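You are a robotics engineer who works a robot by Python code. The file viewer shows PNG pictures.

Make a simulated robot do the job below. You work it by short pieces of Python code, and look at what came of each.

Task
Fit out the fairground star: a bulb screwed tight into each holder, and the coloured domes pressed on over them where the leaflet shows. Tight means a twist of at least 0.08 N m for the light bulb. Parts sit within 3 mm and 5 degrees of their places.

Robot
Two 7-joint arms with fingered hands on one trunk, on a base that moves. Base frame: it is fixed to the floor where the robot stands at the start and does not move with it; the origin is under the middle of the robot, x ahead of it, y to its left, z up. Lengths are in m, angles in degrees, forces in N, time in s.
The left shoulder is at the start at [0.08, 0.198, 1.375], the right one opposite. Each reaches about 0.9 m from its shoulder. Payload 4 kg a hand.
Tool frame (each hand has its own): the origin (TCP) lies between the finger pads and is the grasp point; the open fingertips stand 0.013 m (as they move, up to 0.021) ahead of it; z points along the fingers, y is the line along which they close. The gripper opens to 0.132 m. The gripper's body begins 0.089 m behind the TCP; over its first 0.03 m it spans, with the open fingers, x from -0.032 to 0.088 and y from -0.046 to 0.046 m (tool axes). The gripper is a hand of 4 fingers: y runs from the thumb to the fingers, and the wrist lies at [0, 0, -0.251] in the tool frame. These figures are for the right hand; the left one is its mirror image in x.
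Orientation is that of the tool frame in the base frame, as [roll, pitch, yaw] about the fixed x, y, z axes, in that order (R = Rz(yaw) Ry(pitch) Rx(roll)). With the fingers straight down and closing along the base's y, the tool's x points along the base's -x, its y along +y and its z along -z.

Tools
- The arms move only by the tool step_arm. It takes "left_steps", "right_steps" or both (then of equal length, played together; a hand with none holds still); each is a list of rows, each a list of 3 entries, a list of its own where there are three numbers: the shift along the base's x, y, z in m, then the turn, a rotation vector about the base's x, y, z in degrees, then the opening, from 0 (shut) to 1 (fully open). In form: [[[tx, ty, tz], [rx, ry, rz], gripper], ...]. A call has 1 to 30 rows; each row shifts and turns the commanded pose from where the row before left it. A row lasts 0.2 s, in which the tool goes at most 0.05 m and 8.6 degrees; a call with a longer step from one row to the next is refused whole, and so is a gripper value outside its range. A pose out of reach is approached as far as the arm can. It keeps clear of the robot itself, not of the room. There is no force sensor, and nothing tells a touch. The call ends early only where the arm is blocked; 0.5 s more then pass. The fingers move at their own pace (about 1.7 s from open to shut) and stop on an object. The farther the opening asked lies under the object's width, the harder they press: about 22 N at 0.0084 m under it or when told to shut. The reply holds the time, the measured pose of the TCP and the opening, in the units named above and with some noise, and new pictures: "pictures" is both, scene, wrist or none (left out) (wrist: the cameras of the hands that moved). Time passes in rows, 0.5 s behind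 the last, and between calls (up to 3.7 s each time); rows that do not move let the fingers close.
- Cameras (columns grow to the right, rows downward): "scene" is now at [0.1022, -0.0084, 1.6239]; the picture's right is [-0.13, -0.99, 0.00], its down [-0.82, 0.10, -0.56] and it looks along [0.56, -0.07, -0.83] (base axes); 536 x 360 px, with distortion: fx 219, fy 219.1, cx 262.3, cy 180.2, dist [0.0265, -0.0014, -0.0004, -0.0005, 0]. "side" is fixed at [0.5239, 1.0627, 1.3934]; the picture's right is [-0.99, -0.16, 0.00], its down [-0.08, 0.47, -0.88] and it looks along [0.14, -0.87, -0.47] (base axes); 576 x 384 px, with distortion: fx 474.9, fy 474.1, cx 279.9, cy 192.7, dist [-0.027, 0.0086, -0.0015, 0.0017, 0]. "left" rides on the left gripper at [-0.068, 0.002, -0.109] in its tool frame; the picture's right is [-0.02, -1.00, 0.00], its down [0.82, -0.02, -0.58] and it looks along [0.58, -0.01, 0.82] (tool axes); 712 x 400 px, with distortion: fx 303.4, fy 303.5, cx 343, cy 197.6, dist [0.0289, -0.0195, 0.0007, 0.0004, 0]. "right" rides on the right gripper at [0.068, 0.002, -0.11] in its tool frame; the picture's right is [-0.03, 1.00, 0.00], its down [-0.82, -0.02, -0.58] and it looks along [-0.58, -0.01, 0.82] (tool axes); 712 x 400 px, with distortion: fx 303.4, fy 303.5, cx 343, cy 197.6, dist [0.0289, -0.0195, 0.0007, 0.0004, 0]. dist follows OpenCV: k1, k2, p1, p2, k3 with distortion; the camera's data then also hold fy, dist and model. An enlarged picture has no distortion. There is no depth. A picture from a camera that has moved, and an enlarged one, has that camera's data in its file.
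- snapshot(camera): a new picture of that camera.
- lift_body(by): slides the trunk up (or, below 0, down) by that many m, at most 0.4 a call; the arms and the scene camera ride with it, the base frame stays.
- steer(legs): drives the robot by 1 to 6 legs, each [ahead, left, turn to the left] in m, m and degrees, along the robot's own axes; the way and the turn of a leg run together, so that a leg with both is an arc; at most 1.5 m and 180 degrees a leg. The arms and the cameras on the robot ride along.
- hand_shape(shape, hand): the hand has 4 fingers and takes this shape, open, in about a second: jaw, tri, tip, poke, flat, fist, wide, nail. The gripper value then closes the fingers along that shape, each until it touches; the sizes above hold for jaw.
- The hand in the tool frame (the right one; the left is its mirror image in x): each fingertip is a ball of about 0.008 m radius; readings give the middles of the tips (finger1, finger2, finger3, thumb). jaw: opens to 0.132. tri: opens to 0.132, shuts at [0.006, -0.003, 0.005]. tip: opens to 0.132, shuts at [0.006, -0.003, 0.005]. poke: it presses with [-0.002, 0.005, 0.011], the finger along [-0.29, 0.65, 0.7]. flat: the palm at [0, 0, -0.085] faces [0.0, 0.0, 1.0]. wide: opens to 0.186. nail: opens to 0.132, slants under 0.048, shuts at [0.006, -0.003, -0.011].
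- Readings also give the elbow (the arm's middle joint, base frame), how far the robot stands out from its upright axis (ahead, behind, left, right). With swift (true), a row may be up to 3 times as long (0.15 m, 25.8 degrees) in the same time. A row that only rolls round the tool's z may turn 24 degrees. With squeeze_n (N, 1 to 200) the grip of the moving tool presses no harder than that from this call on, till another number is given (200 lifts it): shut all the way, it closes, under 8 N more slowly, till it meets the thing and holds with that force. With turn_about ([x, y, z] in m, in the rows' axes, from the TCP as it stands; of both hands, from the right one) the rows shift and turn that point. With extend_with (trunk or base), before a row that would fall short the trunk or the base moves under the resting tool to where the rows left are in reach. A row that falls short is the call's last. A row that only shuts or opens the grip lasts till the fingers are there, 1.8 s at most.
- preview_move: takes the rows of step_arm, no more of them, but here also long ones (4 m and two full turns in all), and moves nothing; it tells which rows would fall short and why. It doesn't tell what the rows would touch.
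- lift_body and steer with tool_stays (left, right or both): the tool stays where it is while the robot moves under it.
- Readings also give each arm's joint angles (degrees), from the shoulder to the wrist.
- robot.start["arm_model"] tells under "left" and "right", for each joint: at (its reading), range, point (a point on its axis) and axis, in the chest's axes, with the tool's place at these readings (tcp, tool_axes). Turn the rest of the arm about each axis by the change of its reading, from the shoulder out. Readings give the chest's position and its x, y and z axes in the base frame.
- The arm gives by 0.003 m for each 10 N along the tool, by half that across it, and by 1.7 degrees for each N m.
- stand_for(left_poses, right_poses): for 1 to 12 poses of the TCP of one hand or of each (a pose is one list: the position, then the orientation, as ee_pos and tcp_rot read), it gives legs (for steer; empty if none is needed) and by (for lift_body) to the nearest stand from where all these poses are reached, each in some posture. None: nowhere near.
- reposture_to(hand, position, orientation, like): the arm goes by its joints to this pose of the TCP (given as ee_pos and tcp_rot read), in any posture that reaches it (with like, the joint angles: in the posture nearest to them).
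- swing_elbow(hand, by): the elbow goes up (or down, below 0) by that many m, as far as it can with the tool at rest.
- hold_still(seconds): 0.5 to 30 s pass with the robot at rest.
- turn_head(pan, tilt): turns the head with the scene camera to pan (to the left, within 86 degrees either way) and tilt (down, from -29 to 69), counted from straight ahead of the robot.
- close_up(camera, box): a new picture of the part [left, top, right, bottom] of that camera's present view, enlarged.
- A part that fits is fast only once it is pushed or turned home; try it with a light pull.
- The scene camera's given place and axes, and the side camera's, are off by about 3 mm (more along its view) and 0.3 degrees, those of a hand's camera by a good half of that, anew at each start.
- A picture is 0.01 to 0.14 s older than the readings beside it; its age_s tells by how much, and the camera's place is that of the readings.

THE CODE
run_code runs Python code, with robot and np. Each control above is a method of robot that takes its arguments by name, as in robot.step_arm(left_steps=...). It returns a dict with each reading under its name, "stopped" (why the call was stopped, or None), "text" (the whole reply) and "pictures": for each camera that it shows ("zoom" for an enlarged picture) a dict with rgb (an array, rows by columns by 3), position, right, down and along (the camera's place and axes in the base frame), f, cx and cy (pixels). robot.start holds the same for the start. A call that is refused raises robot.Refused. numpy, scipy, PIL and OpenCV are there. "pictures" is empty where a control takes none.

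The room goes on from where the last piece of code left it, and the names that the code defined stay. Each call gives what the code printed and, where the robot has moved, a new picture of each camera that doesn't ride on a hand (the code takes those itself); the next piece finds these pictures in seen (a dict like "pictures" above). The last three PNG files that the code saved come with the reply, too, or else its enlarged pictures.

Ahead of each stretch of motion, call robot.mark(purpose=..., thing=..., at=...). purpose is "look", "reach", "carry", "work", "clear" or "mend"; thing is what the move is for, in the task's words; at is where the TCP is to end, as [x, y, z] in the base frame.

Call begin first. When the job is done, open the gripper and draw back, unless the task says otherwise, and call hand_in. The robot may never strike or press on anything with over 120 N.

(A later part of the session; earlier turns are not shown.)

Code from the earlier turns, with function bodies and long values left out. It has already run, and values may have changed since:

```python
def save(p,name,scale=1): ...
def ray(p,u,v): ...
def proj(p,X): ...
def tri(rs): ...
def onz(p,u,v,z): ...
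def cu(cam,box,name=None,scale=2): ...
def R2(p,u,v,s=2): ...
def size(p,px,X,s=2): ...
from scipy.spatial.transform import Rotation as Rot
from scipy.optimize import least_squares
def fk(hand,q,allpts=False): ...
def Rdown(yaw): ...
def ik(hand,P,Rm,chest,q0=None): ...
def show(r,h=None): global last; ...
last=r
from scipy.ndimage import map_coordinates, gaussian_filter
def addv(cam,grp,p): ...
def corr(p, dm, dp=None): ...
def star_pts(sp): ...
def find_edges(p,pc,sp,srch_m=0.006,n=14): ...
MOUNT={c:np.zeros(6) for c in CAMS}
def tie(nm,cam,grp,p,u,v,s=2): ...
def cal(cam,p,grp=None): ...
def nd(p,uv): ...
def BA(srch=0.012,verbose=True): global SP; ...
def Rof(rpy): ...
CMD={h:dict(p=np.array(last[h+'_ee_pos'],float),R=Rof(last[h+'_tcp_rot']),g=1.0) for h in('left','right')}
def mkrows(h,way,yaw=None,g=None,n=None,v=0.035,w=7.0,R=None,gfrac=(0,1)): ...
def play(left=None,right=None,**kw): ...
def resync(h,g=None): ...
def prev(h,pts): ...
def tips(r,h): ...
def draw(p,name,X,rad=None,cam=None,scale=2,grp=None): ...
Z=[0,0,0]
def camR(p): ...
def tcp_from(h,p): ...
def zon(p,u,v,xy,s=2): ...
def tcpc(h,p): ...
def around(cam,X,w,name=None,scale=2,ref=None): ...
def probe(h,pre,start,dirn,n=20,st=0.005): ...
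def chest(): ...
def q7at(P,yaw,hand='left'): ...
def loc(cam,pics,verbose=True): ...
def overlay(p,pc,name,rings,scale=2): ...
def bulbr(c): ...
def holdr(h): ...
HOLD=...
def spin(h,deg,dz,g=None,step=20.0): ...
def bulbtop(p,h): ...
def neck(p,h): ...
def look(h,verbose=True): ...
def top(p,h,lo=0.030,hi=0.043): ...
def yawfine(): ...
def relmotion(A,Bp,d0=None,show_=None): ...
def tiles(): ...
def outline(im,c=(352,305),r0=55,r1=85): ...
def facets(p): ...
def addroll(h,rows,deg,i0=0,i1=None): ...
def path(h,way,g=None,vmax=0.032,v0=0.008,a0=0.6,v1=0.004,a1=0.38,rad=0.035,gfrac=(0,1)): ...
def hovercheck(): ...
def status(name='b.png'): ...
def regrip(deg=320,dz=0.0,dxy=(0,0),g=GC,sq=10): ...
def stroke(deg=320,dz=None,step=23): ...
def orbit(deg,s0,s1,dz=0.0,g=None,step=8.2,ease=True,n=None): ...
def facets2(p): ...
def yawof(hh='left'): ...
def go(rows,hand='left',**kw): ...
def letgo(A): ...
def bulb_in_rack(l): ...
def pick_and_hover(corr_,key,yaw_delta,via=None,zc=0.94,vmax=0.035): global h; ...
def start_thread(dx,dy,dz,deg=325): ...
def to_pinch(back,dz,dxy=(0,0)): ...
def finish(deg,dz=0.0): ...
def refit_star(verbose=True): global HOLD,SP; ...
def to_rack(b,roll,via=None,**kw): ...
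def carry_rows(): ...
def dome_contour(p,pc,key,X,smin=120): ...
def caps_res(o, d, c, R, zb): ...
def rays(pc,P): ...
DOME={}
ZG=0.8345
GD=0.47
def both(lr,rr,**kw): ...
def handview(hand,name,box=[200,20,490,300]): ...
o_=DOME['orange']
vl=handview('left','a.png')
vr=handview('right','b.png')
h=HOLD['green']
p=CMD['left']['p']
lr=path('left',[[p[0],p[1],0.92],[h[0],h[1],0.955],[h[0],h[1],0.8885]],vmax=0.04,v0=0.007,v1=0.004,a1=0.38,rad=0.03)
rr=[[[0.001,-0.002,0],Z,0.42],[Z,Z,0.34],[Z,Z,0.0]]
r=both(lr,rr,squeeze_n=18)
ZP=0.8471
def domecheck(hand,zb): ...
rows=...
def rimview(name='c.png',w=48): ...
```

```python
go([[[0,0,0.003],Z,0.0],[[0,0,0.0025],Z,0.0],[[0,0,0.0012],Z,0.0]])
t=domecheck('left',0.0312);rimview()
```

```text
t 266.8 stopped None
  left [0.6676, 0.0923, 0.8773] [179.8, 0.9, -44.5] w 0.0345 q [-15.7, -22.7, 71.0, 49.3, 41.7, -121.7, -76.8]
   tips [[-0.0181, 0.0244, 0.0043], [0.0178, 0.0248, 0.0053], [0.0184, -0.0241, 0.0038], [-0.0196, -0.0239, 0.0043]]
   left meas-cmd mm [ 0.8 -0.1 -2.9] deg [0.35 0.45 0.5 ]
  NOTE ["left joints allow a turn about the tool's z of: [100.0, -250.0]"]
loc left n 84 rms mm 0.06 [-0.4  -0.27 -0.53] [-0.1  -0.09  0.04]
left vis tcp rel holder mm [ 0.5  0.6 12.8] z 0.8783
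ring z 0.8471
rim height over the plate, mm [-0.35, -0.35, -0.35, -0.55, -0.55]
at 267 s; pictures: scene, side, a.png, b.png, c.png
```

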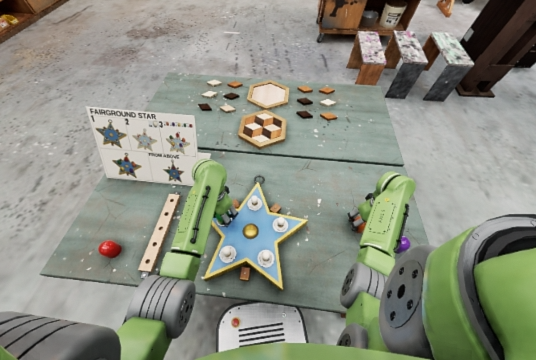

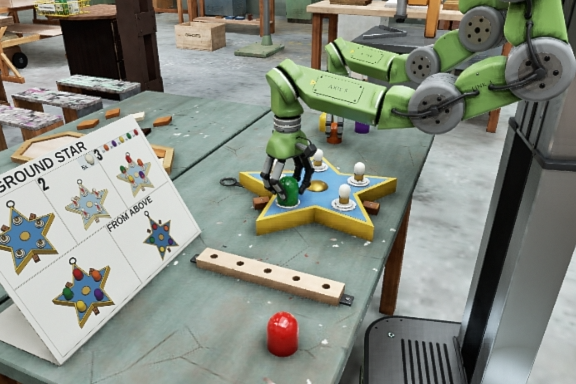

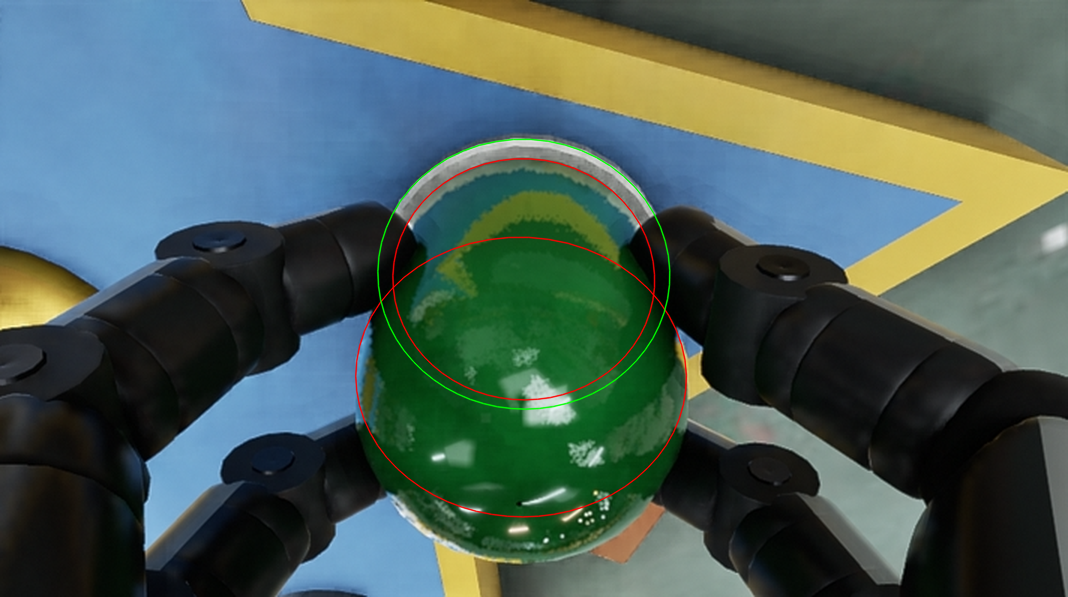

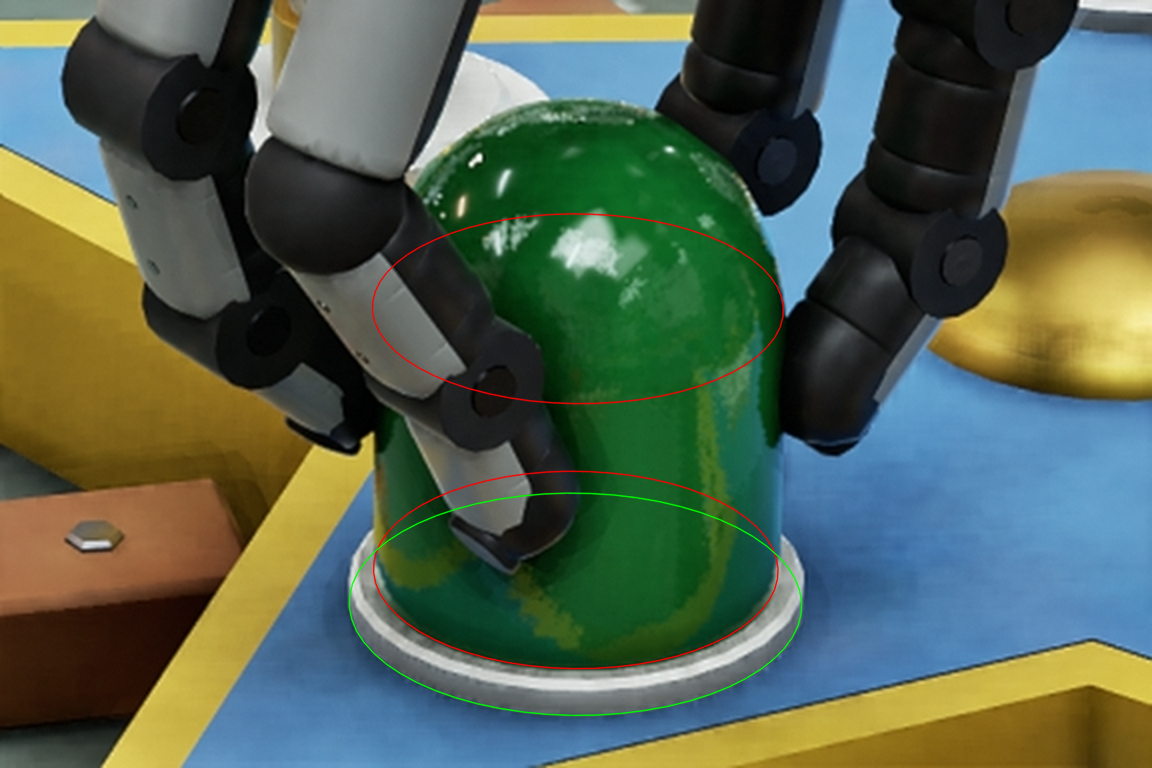

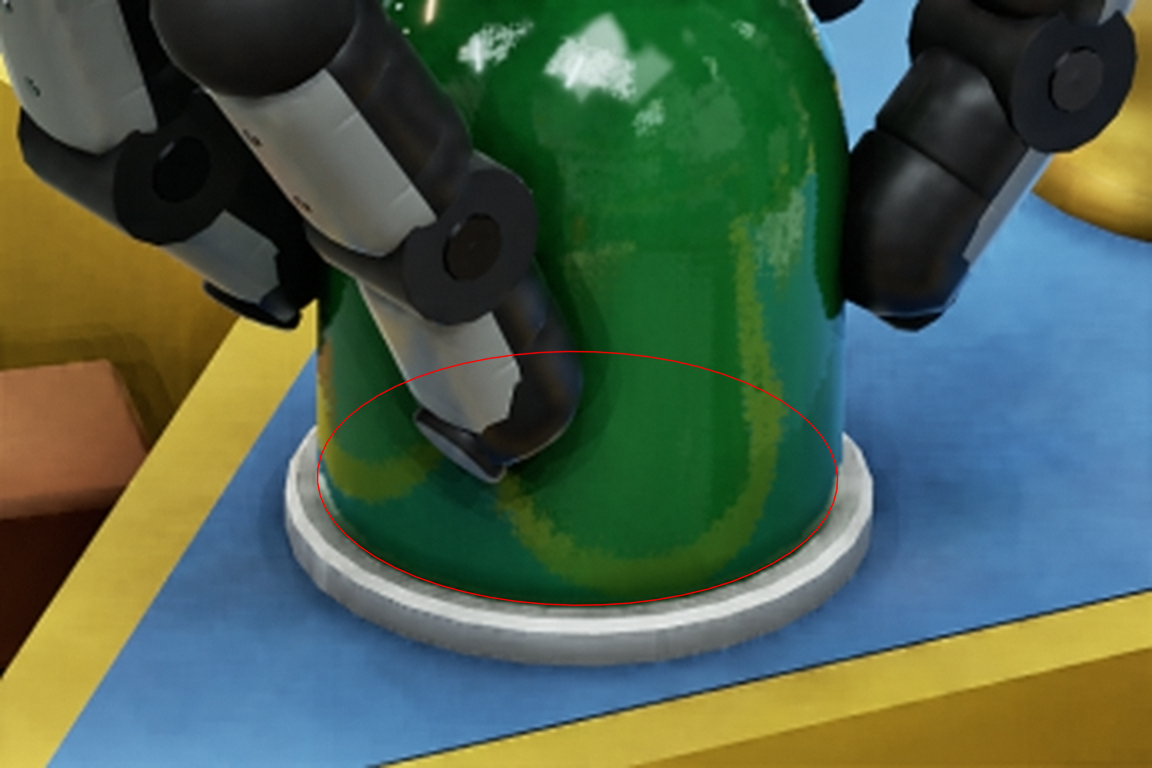

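```python
go([[[0,0,0.0012],Z,0.0],[Z,Z,0.0]])
t1=domecheck('left',0.0312);rimview()
robot.mark(purpose='clear',thing='green dome',at=[float(h[0]),float(h[1]),0.95])
go([[Z,Z,GD]])
t2=domecheck('left',0.0312);rimview();print('spring up mm',(t2-t1)*1000)
```

```text
t 267.7 stopped None
  left [0.6676, 0.0924, 0.8774] [179.7, 0.7, -44.6] w 0.0345 q [-15.6, -22.7, 71.0, 49.4, 41.7, -121.6, -76.9]
   tips [[-0.0174, 0.0237, 0.0048], [0.0178, 0.0248, 0.0053], [0.0184, -0.0241, 0.0038], [-0.0196, -0.0239, 0.0043]]
   left meas-cmd mm [ 0.8 -0.  -4. ] deg [0.14 0.38 0.4 ]
  NOTE ["left joints allow a turn about the tool's z of: [100.0, -250.0]"]
loc left n 81 rms mm 0.06 [-0.45 -0.3  -0.58] [-0.1  -0.09  0.05]
left vis tcp rel holder mm [ 0.5  0.7 12.9] z 0.8784
ring z 0.8472
rim height over the plate, mm [-0.45, -0.35, -0.35, -0.55, -0.6]
t 269.0 stopped None
  left [0.6681, 0.0918, 0.8794] [179.8, 0.7, -44.6] w 0.0619 q [-15.7, -22.7, 71.3, 49.3, 41.9, -122.0, -76.7]
   tips [[-0.018, 0.0385, 0.0048], [0.0186, 0.0385, 0.0049], [0.0183, -0.0377, 0.0049], [-0.0182, -0.0393, 0.0048]]
   left meas-cmd mm [ 1.3 -0.6 -2. ] deg [0.21 0.3  0.4 ]
  NOTE ["left joints allow a turn about the tool's z of: [100.0, -250.0]"]
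loc left n 77 rms mm 0.06 [ 0.99 -0.47 -0.64] [-0.13 -0.1   0.02]
left vis tcp rel holder mm [ 0.5  1.1 15. ] z 0.8805
ring z 0.8493
rim height over the plate, mm [-0.45, -0.35, -1.55, -0.55, -0.55]
spring up mm [0.0437 0.3739 2.0639]
at 269 s; pictures: scene, side, a.png, b.png, c.png
```

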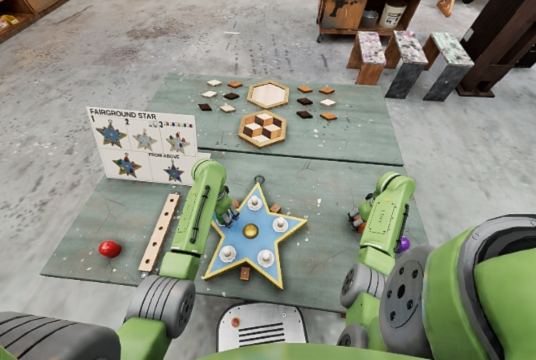

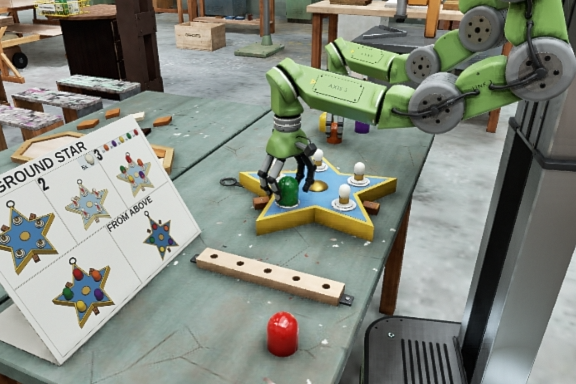

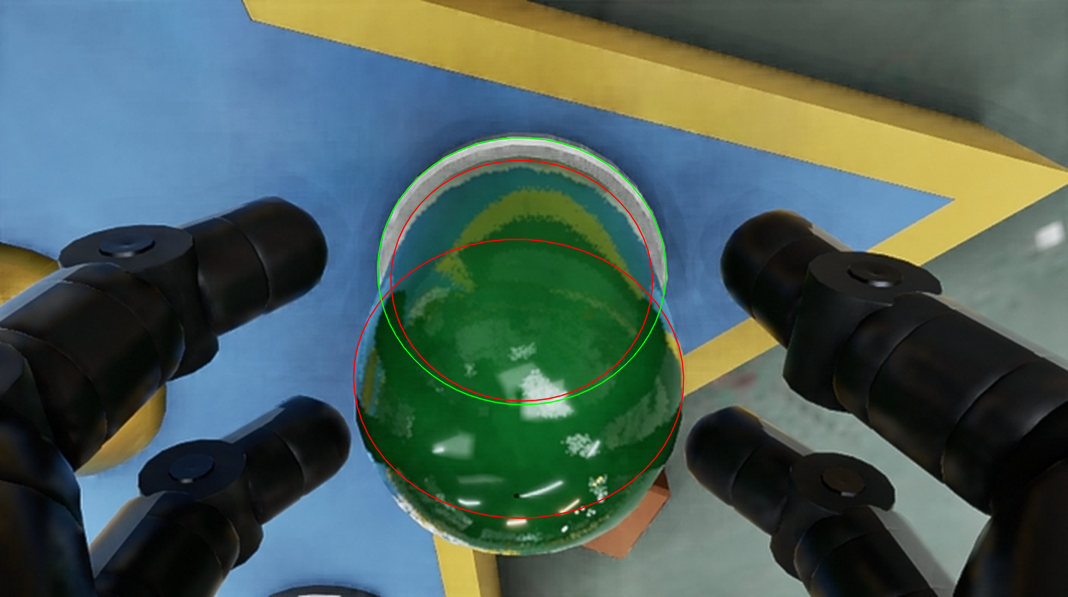

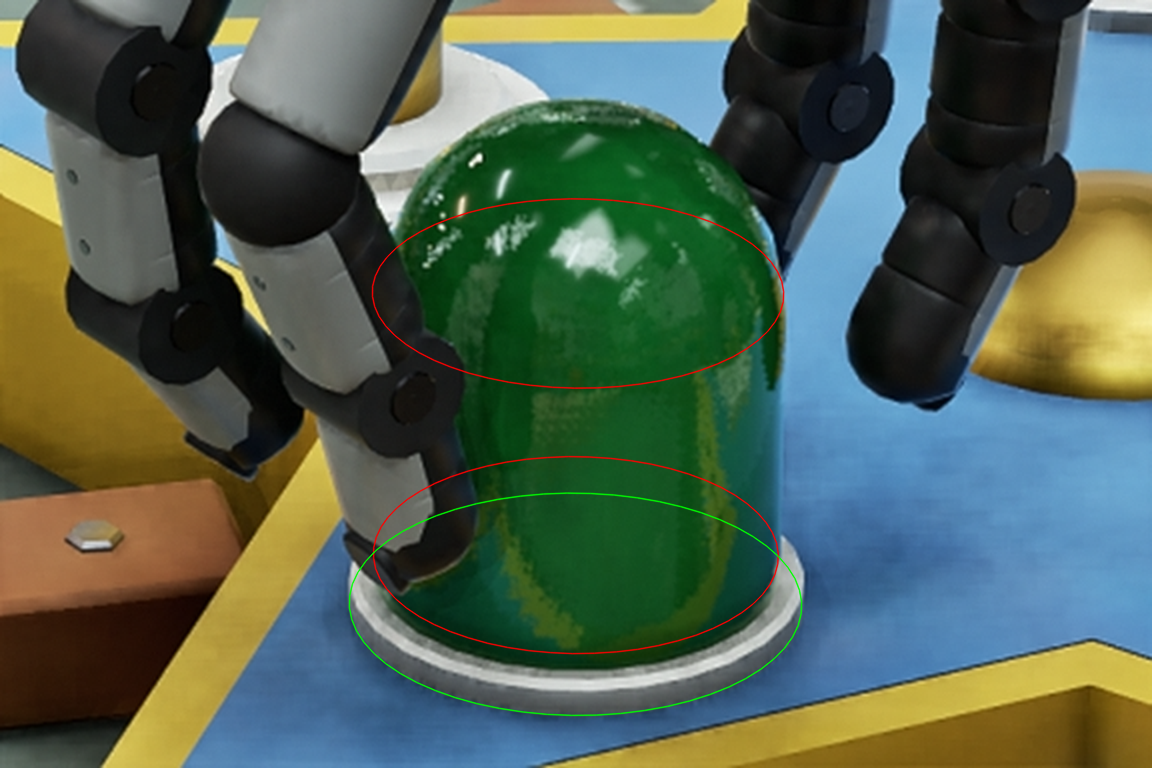

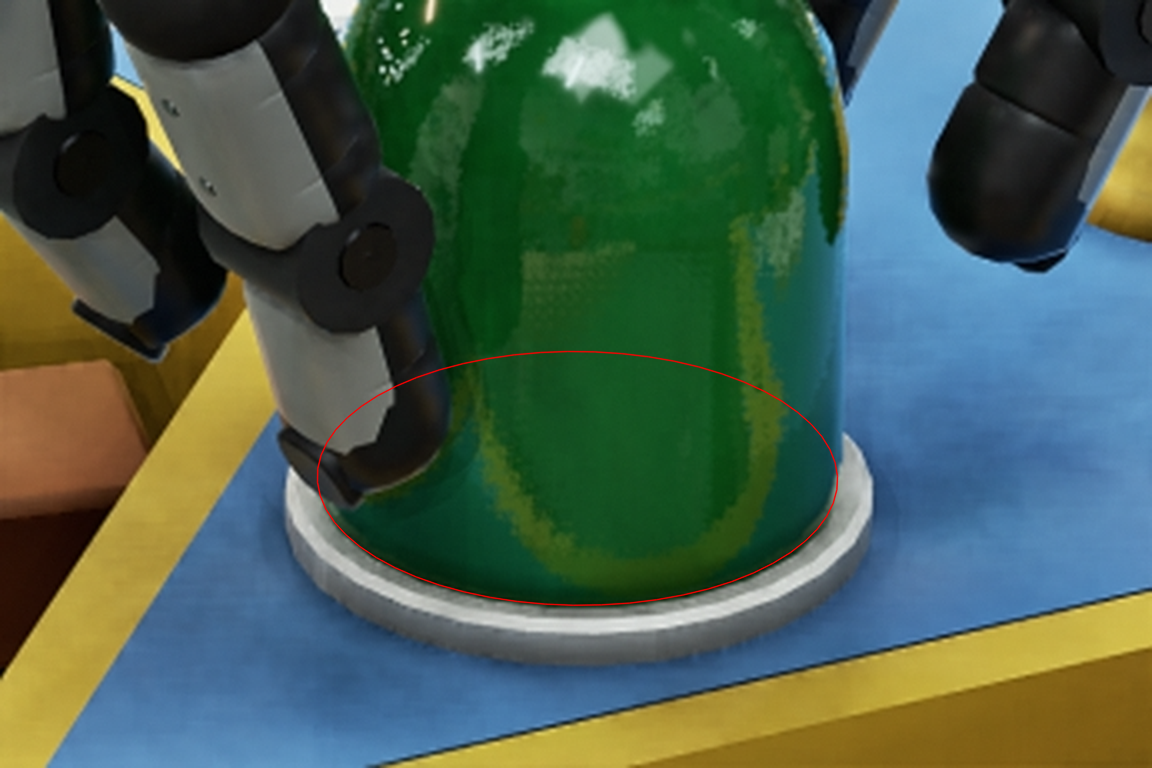

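```python
print(CMD); print(DOME); print(HOLD)
p1=robot.snapshot(camera='scene'); p2=robot.snapshot(camera='side')
from PIL import Image
Image.fromarray(p1['pictures']['scene']['rgb']).resize((1072,720),Image.LANCZOS).save('a.png')
Image.fromarray(p2['pictures']['side']['rgb']).resize((1152,768),Image.LANCZOS).save('b.png')
print(p2['text'])
```

```text
{'left': {'p': array([0.6668, 0.0924, 0.8814]), 'R': Rotation.from_matrix(array([[ 0.7071, -0.7071, -0.0058],
                            [-0.7071, -0.7071,  0.0024],
                            [-0.0058,  0.0024, -1.    ]])), 'g': 0.47}, 'right': {'p': array([ 0.5883, -0.42  ,  0.8345]), 'R': Rotation.from_matrix(array([[-1.,  0.,  0.],
                            [ 0.,  1.,  0.],
                            [-0.,  0., -1.]])), 'g': 0.0}}
{'orange': array([ 0.5873, -0.418 ,  0.8397]), 'yellow': array([ 0.6207, -0.5194,  0.8401]), 'purple': array([ 0.4971, -0.5265,  0.8405]), 'green': array([0.7677, 0.46  , 0.8394]), 'red': array([0.6134, 0.496 , 0.8398])}
{'red': array([ 0.7155, -0.0298,  0.8655]), 'green': array([0.6662, 0.0919, 0.8655]), 'yellow': array([0.5352, 0.0827, 0.8655]), 'purple': array([ 0.5035, -0.0447,  0.8655]), 'orange': array([ 0.6149, -0.1142,  0.8655])}
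taken
at 269 s; pictures: a.png, b.png
```

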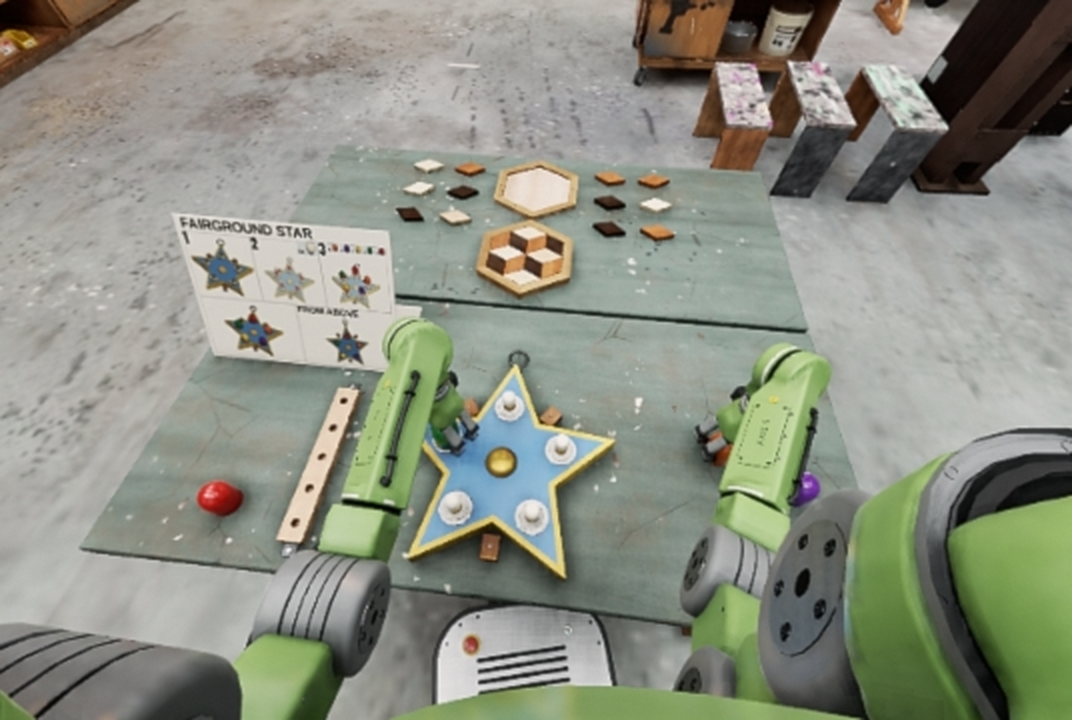

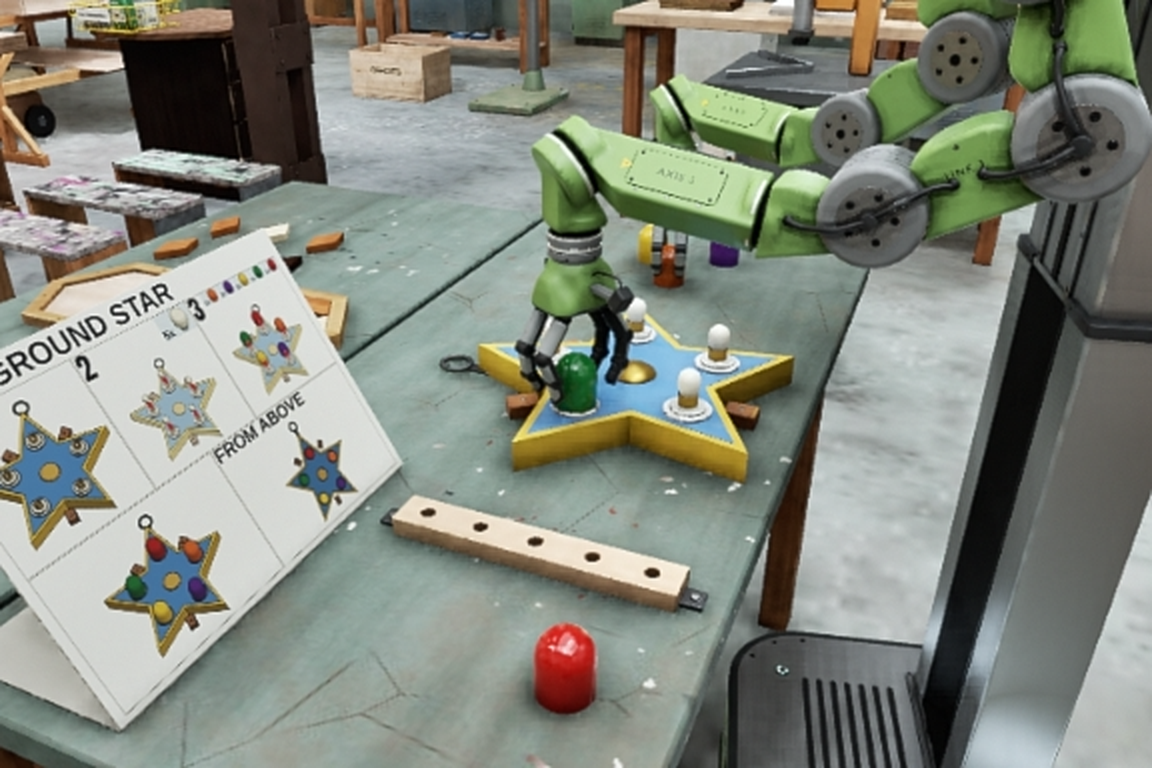

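```python
ds=around('side',DOME['red'],90);draw(ds,'a.png',[DOME['red']],[.0255],'side',1.5)
ds=around('side',np.array([0.57,-0.48,0.84]),100);draw(ds,'b.png',[DOME['yellow'],DOME['purple'],DOME['orange']],[.0255]*3,'side',1.5)
hL=HOLD['green'];hO=HOLD['orange'];D=DOME['red']
lr=path('left',[[0.6668,0.0924,0.965],[0.665,0.33,0.965],[D[0]-0.001,D[1],0.935],[D[0]-0.001,D[1],ZG+0.001]],vmax=0.04)
c=CMD['right']['p']
rr=path('right',[[c[0],c[1],0.965],[0.655,-0.27,0.965],[hO[0],hO[1],0.965],[hO[0],hO[1],0.925]],vmax=0.034)
print(len(lr),len(rr))
n=max(len(lr),len(rr))
print(robot.preview_move(left_steps=lr+[[Z,Z,lr[-1][2]]]*(n-len(lr)),right_steps=rr+[[Z,Z,0]]*(n-len(rr)))['text'])
print(last['text'] if isinstance(last,dict) else last)
```

```text
19 18
every row is in reach
left fingertips at the last pose, as now bent (base frame): [[0.573, 0.48, 0.828], [0.598, 0.455, 0.828], [0.652, 0.51, 0.827], [0.627, 0.536, 0.828]]
right fingertips at the last pose, as now bent (base frame): [[0.597, -0.088, 0.92], [0.633, -0.088, 0.92], [0.633, -0.137, 0.92], [0.597, -0.137, 0.92]]
t: 269.0
left_ee_pos: [0.6681, 0.0918, 0.8794]
left_tcp_rot: [179.8, 0.7, -44.6]
left_width: 0.0619
left_shape: tri
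left_fingertips: [[-0.018, 0.0385, 0.0048], [0.0186, 0.0385, 0.0049], [0.0183, -0.0377, 0.0049], [-0.0182, -0.0393, 0.0048]]
left_joint angles: [-15.7, -22.7, 71.3, 49.3, 41.9, -122.0, -76.7]
left_elbow: [0.3756, 0.1723, 1.1227]
right_ee_pos: [0.5882, -0.4208, 0.833]
right_tcp_rot: [-180.0, -0.1, 179.8]
right_width: 0.0337
right_shape: jaw
right_fingertips: [[0.0176, 0.0259, 0.005], [-0.0179, 0.0267, 0.005], [-0.0184, -0.0228, 0.0054], [0.0176, -0.0232, 0.0051]]
right_joint angles: [36.7, -24.8, 64.0, 54.1, 142.2, 114.3, 15.5]
right_elbow: [0.343, -0.2385, 1.1043]
left joints allow a turn about the tool's z of: [100.0, -250.0]
trunk travel left (down, up): [-0.776, 0.064]
robot x, y, heading: [0.2148, 0.0002, 0.0]
stands out: [0.526, 0.275, 0.281, 0.483]
chest position: [0.2131, -0.0008, 1.364]
chest axes: [[1.0, -0.0018, -0.0015], [0.0018, 1.0, 0.0007], [0.0015, -0.0007, 1.0]]
head pan, tilt: [-7.3, 55.9]
at 269 s; pictures: scene, side, a.png, b.png
```

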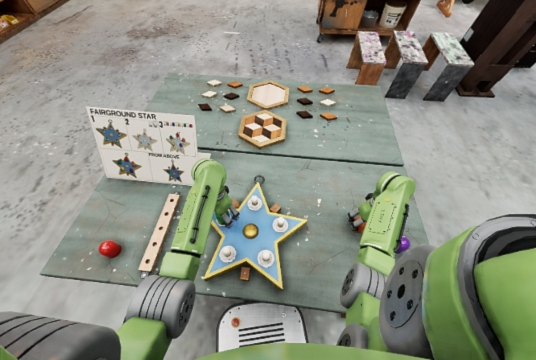

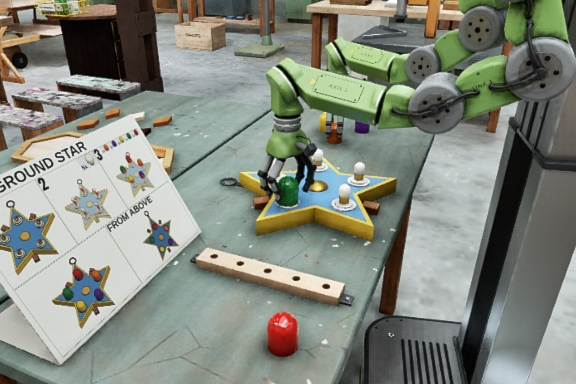

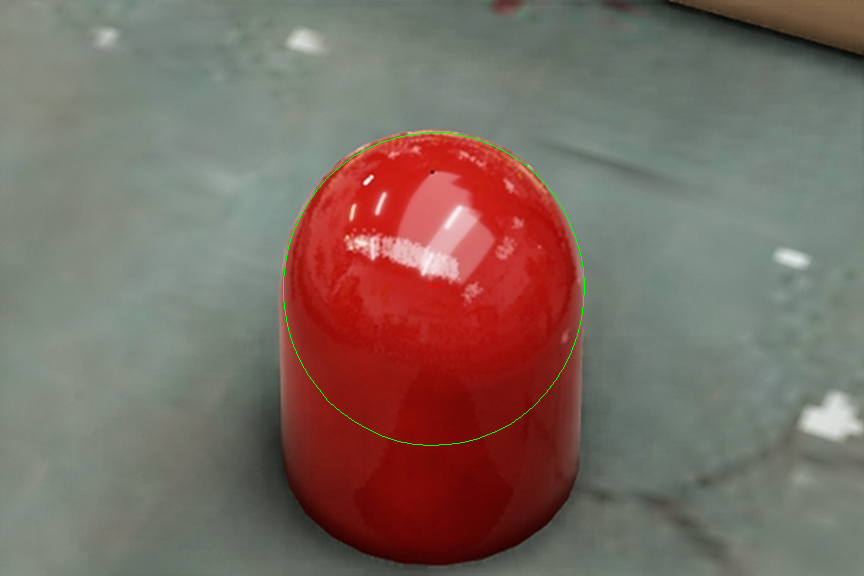

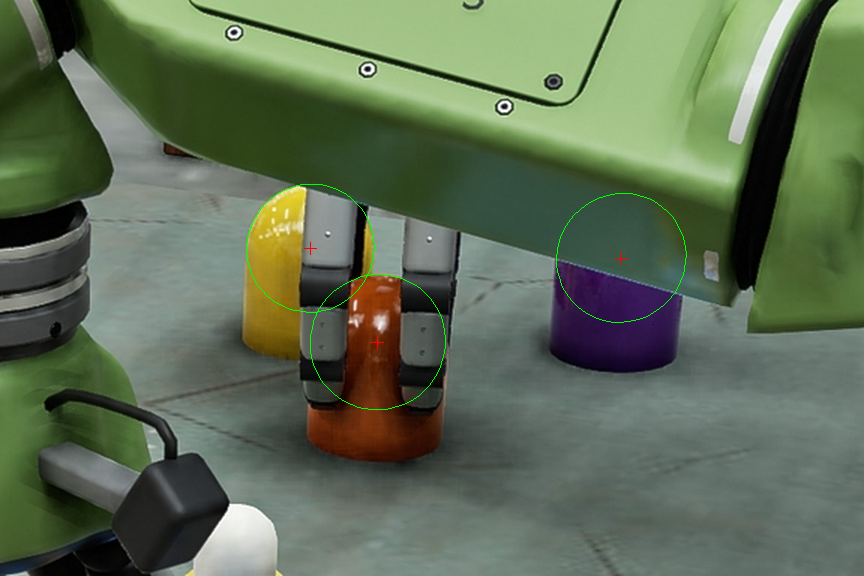

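```python
rr=path('right',[[c[0],c[1],0.967],[0.655,-0.27,0.967],[hO[0],hO[1]-0.001,0.967],[hO[0],hO[1]-0.001,0.889]],vmax=0.034,rad=0.032)
lr=path('left',[[0.6668,0.0924,0.965],[0.665,0.33,0.965],[D[0]-0.001,D[1],0.935],[D[0]-0.001,D[1],ZG+0.001]],vmax=0.037)
print(len(lr),len(rr))
robot.mark(purpose='carry',thing='orange dome (the left hand reaches for the red dome)',at=[float(hO[0]),float(hO[1]),0.889])
last=both(lr,rr,squeeze_n=18,pictures='none')
h=HOLD['orange'];t=domecheck('right',0.0312)
v=handview('left','c.png');draw(v,'c.png',list(tips(last,'left'))+[DOME['red']],[.0075]*4+[.0255],'left',1.5)
```

```text
20 19
t 274.2 stopped None
  left [0.6133, 0.4947, 0.834] [179.6, 0.2, -44.6] w 0.062 q [42.6, -3.7, 48.0, 49.1, 37.7, -114.9, -139.0]
   tips [[-0.018, 0.0385, 0.0048], [0.0186, 0.0385, 0.0049], [0.0179, -0.0387, 0.005], [-0.0182, -0.0393, 0.0048]]
  right [0.6151, -0.1143, 0.8887] [-179.9, -0.1, 179.8] w 0.0336 q [-14.4, -32.9, 64.9, 71.9, 132.4, 130.9, 56.7]
   tips [[0.0177, 0.0252, 0.0051], [-0.0177, 0.0253, 0.0049], [-0.0184, -0.0228, 0.0054], [0.0195, -0.0226, 0.0041]]
   left meas-cmd mm [ 0.9 -1.3 -1.5] deg [-0.28  0.09  0.4 ]
   right meas-cmd mm [ 0.2  0.9 -0.3] deg [-0.1  0.1 -0.2]
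  NOTE ["left joints allow a turn about the tool's z of: [30.0, -320.0]", "right joints allow a turn about the tool's z of: [130.0, -240.0]"]
loc right n 68 rms mm 0.19 [-0.66 -0.44 -1.09] [ 0.1  -0.05 -0.07]
right vis tcp rel holder mm [-1.6 -2.4 23.4] z 0.8889
ring z 0.8577
left tcp cam [0.6134 0.4958 0.8343]
at 274 s; pictures: scene, side, a.png, b.png, c.png
```

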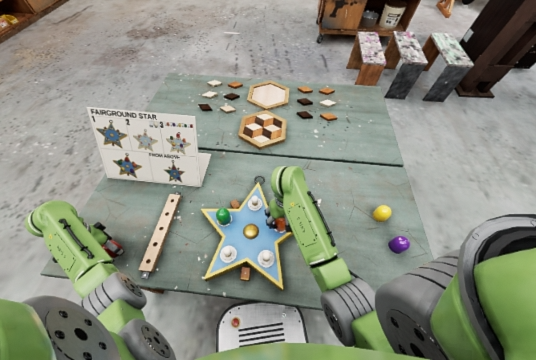

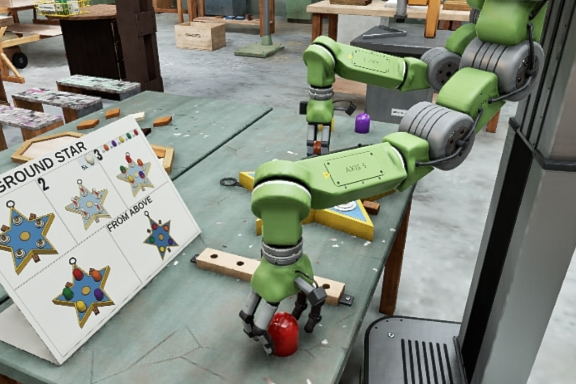

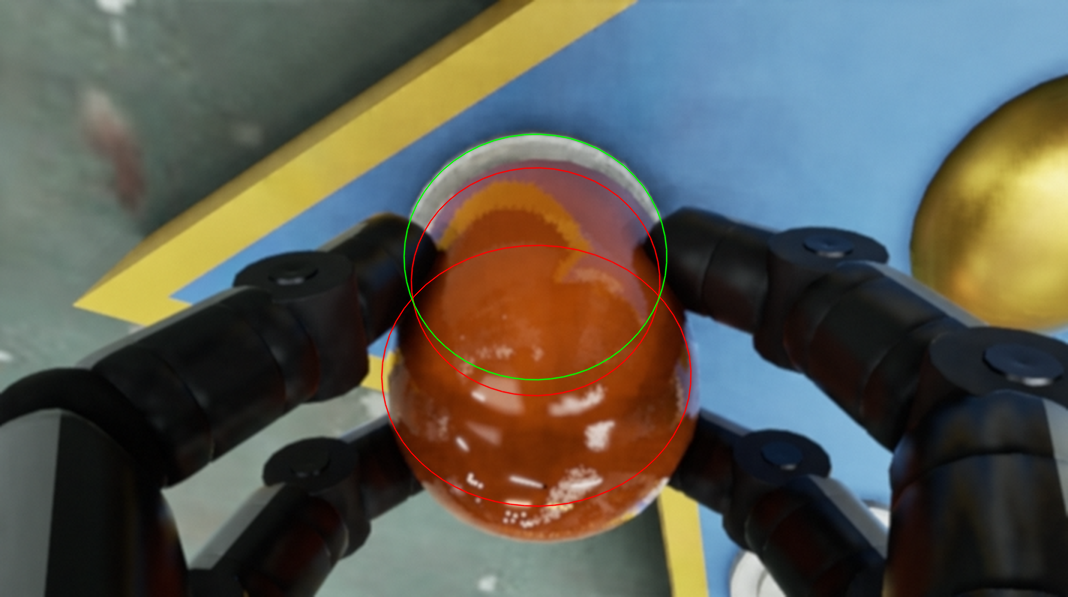

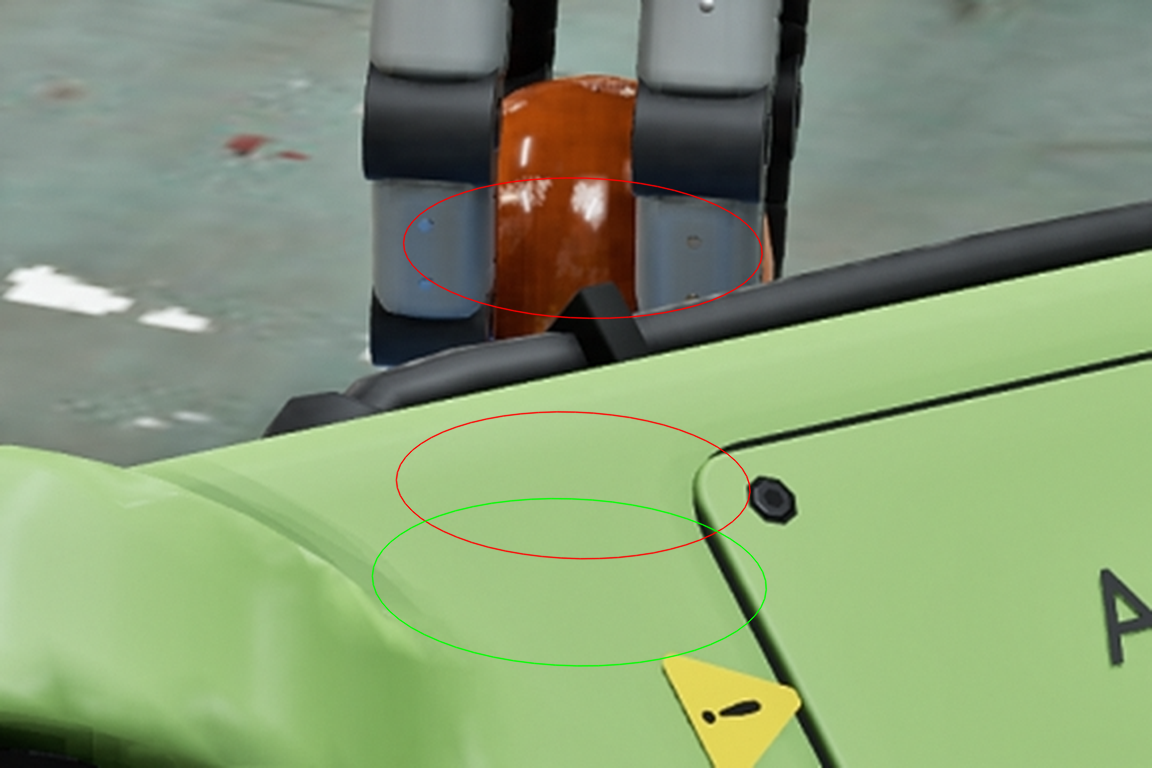

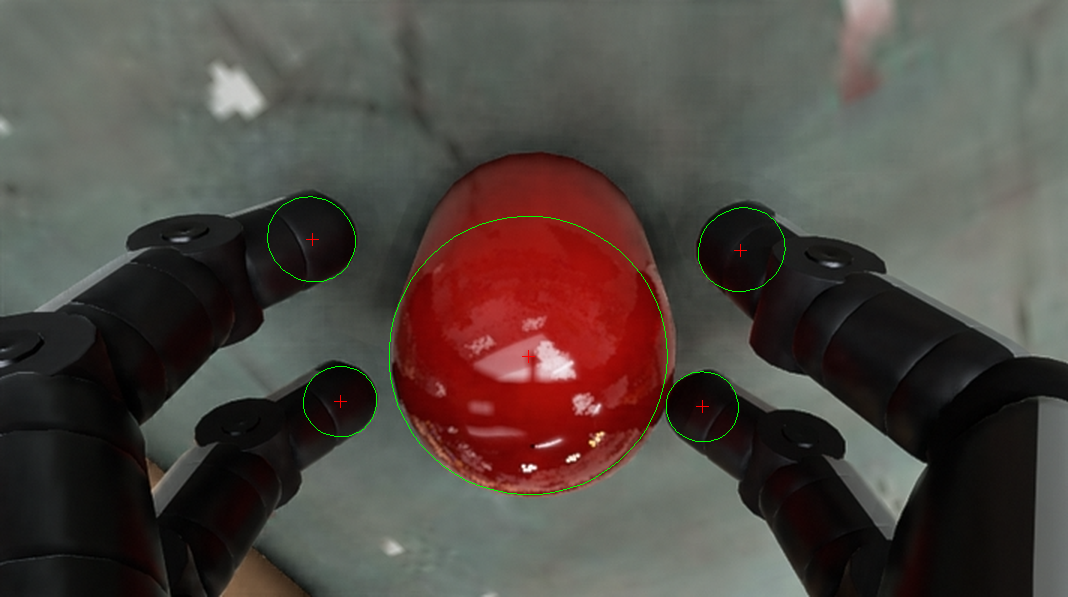

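```python
print(MOUNT)
sc=around('scene',h+[0,0,0.005],44);overlay(sc,cal('scene',sc),'b.png',[([h[0],h[1],0.8577],0.0257,(255,0,0)),([h[0],h[1],0.8577+0.0374],0.0257,(255,0,0)),([h[0],h[1],ZP-0.001],0.0288,(0,255,0))],2)
v=cu('right',[270,60,420,145],'a.png',1.5)
```

```text
{'scene': array([-0.001 ,  0.0011, -0.0016, -0.0052, -0.0005,  0.0005]), 'side': array([-0.0007, -0.0015,  0.0042, -0.0007, -0.002 , -0.0006]), 'left': array([ 0.001 , -0.0004,  0.0044,  0.0007,  0.0005,  0.0009]), 'right': array([ 0.0013,  0.001 , -0.002 , -0.001 , -0.0008,  0.0009])}
at 274 s; pictures: b.png, a.png
```

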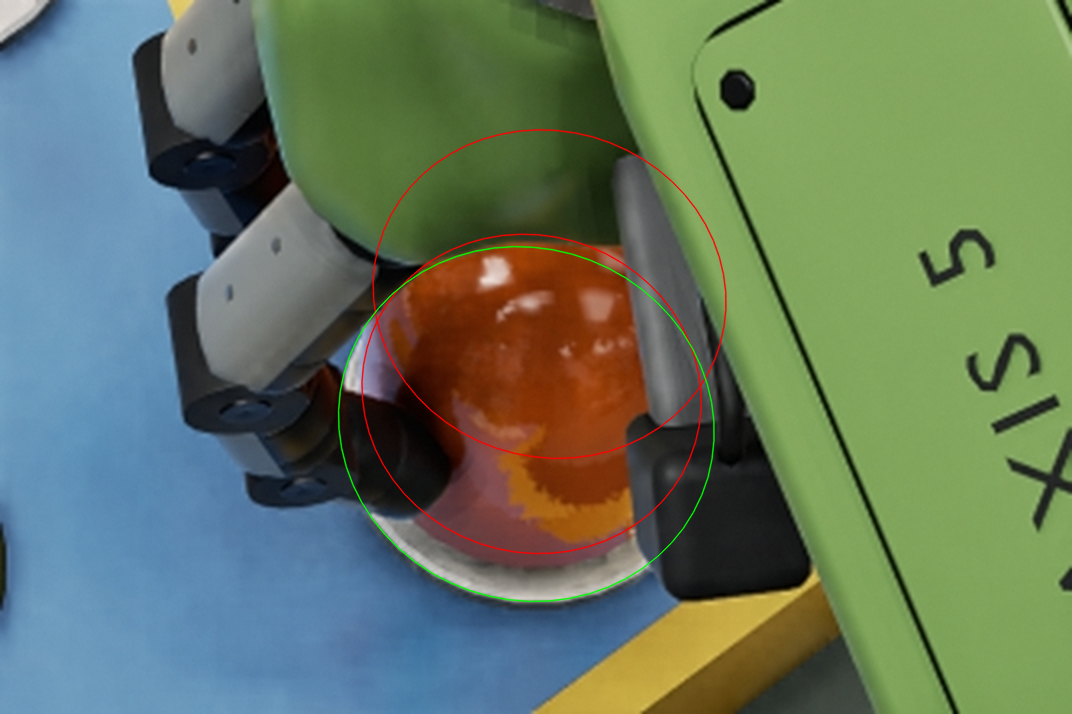

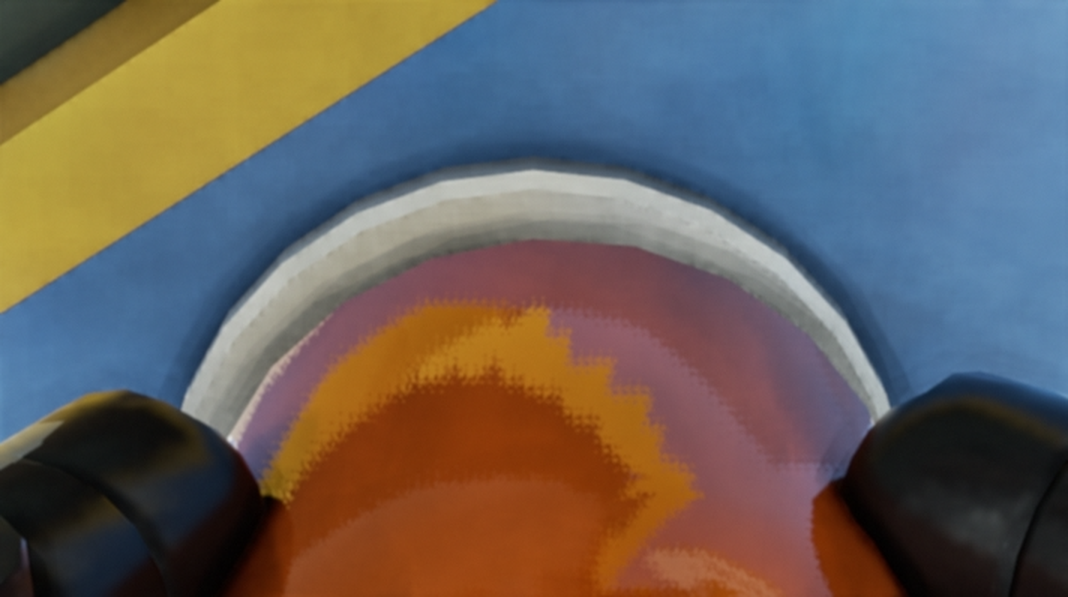

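```python
def rimfit(hand,zr,name='a.png',box=[270,50,420,150]):
    pl=robot.snapshot(camera=hand)['pictures'][hand];d=loc(hand,[pl,cu(hand,[0,0,356,200]),cu(hand,[356,0,712,200])])
    v=cu(hand,box);q=corr(v,MOUNT[hand],d);rgb=np.asarray(v['rgb'],float)
    u=np.array(q['position'])-h;u[2]=0;u/=np.linalg.norm(u);P=[];Q=[]
    for a in np.arange(-54,55,4):
        w=Rot.from_euler('z',a,degrees=True).apply(u)
        rs=np.arange(0.021,0.0300,0.00005);X=np.array([h[0],h[1],zr])+rs[:,None]*w;uv=proj(q,X)
        o=np.array([map_coordinates(rgb[...,c],[uv[:,1],uv[:,0]],order=1) for c in range(3)])
        sat=(o.max(0)-o.min(0))/(o.max(0)+1);gr=np.gradient(gaussian_filter(sat,2));i=np.argmin(gr);P.append(X[i])
        rs=np.arange(0.027,0.034,0.00005);X=np.array([h[0],h[1],0.8422])+rs[:,None]*w;uv=proj(q,X)
        o=np.array([map_coordinates(rgb[...,c],[uv[:,1],uv[:,0]],order=1) for c in range(3)])
        gr=np.gradient(gaussian_filter((o[2]-o[0])/(o[2]+o[0]),2));Q.append(X[np.argmax(gr)])
    out=[]
    for S,R in((np.array(P),0.0254),(np.array(Q),0.0288)):
        s=least_squares(lambda c:(np.linalg.norm(S[:,:2]-h[:2]-c,axis=1)-R)/0.0002,[0,0],loss='soft_l1',x_scale=0.001);out.append(s.x);print('centre rel holder mm',np.round(s.x*1000,2),'rms',round(0.2*np.sqrt((s.fun**2).mean()),2))
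    draw(v|{k:q[k] for k in('position','right','down','along')},name,P+Q,None,None,1.5)
    return out
o_=rimfit('right',0.8577)
```

```text
loc right n 66 rms mm 0.07 [-0.67 -0.88 -0.81] [ 0.02 -0.02 -0.02]
centre rel holder mm [-0.68  4.02] rms 0.9
centre rel holder mm [ 0.11 -0.03] rms 0.07
at 274 s; pictures: a.png
```

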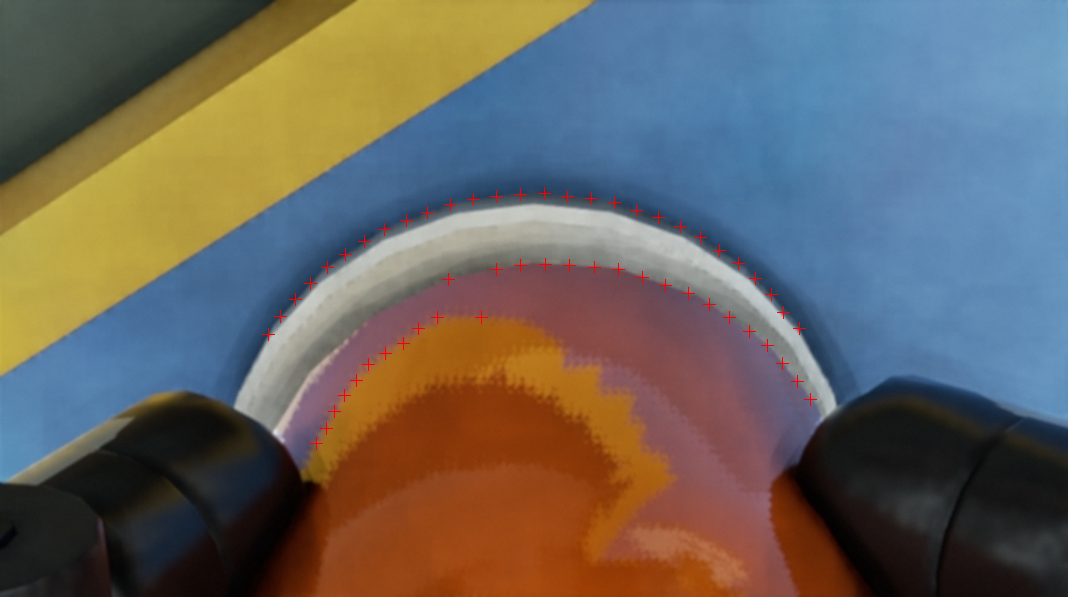

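```python
def rimfit(hand,zr,name='a.png',box=[270,50,420,150],thr=0.13):
    pl=robot.snapshot(camera=hand)['pictures'][hand];d=loc(hand,[pl,cu(hand,[0,0,356,200]),cu(hand,[356,0,712,200])])
    v=cu(hand,box);q=corr(v,MOUNT[hand],d);rgb=np.asarray(v['rgb'],float)
    u=np.array(q['position'])-h;u[2]=0;u/=np.linalg.norm(u);P=[];Q=[]
    for a in np.arange(-54,55,4):
        w=Rot.from_euler('z',a,degrees=True).apply(u)
        rs=np.arange(0.027,0.034,0.00005);X=np.array([h[0],h[1],0.8422])+rs[:,None]*w;uv=proj(q,X)
        o=np.array([map_coordinates(rgb[...,c],[uv[:,1],uv[:,0]],order=1) for c in range(3)])
        gr=np.gradient(gaussian_filter((o[2]-o[0])/(o[2]+o[0]),2));Q.append(X[np.argmax(gr)])
        rs=np.arange(0.021,0.0300,0.00005);X=np.array([h[0],h[1],zr])+rs[:,None]*w;uv=proj(q,X)
        o=np.array([map_coordinates(rgb[...,c],[uv[:,1],uv[:,0]],order=1) for c in range(3)])
        sat=gaussian_filter((o.max(0)-o.min(0))/(o.max(0)+1),1);k=np.nonzero(sat<thr)[0]
        if len(k) and k[0]>0: P.append(X[k[0]])
    out=[]
    for S,R in((np.array(P),0.0254),(np.array(Q),0.0288)):
        s=least_squares(lambda c:(np.linalg.norm(S[:,:2]-h[:2]-c,axis=1)-R)/0.0002,[0,0],loss='soft_l1',x_scale=0.001);out.append(s.x);print('centre rel holder mm',np.round(s.x*1000,2),'rms',round(0.2*np.sqrt((s.fun**2).mean()),2))
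    draw(v|{k:q[k] for k in('position','right','down','along')},name,P+Q,None,None,1.5)
    return out
o_=rimfit('right',0.8577)
```

```text
loc right n 68 rms mm 0.20 [-0.64 -0.44 -1.1 ] [ 0.1  -0.05 -0.07]
centre rel holder mm [-1.97  1.21] rms 0.17
centre rel holder mm [ 0.17 -0.12] rms 0.08
at 274 s; pictures: a.png
```

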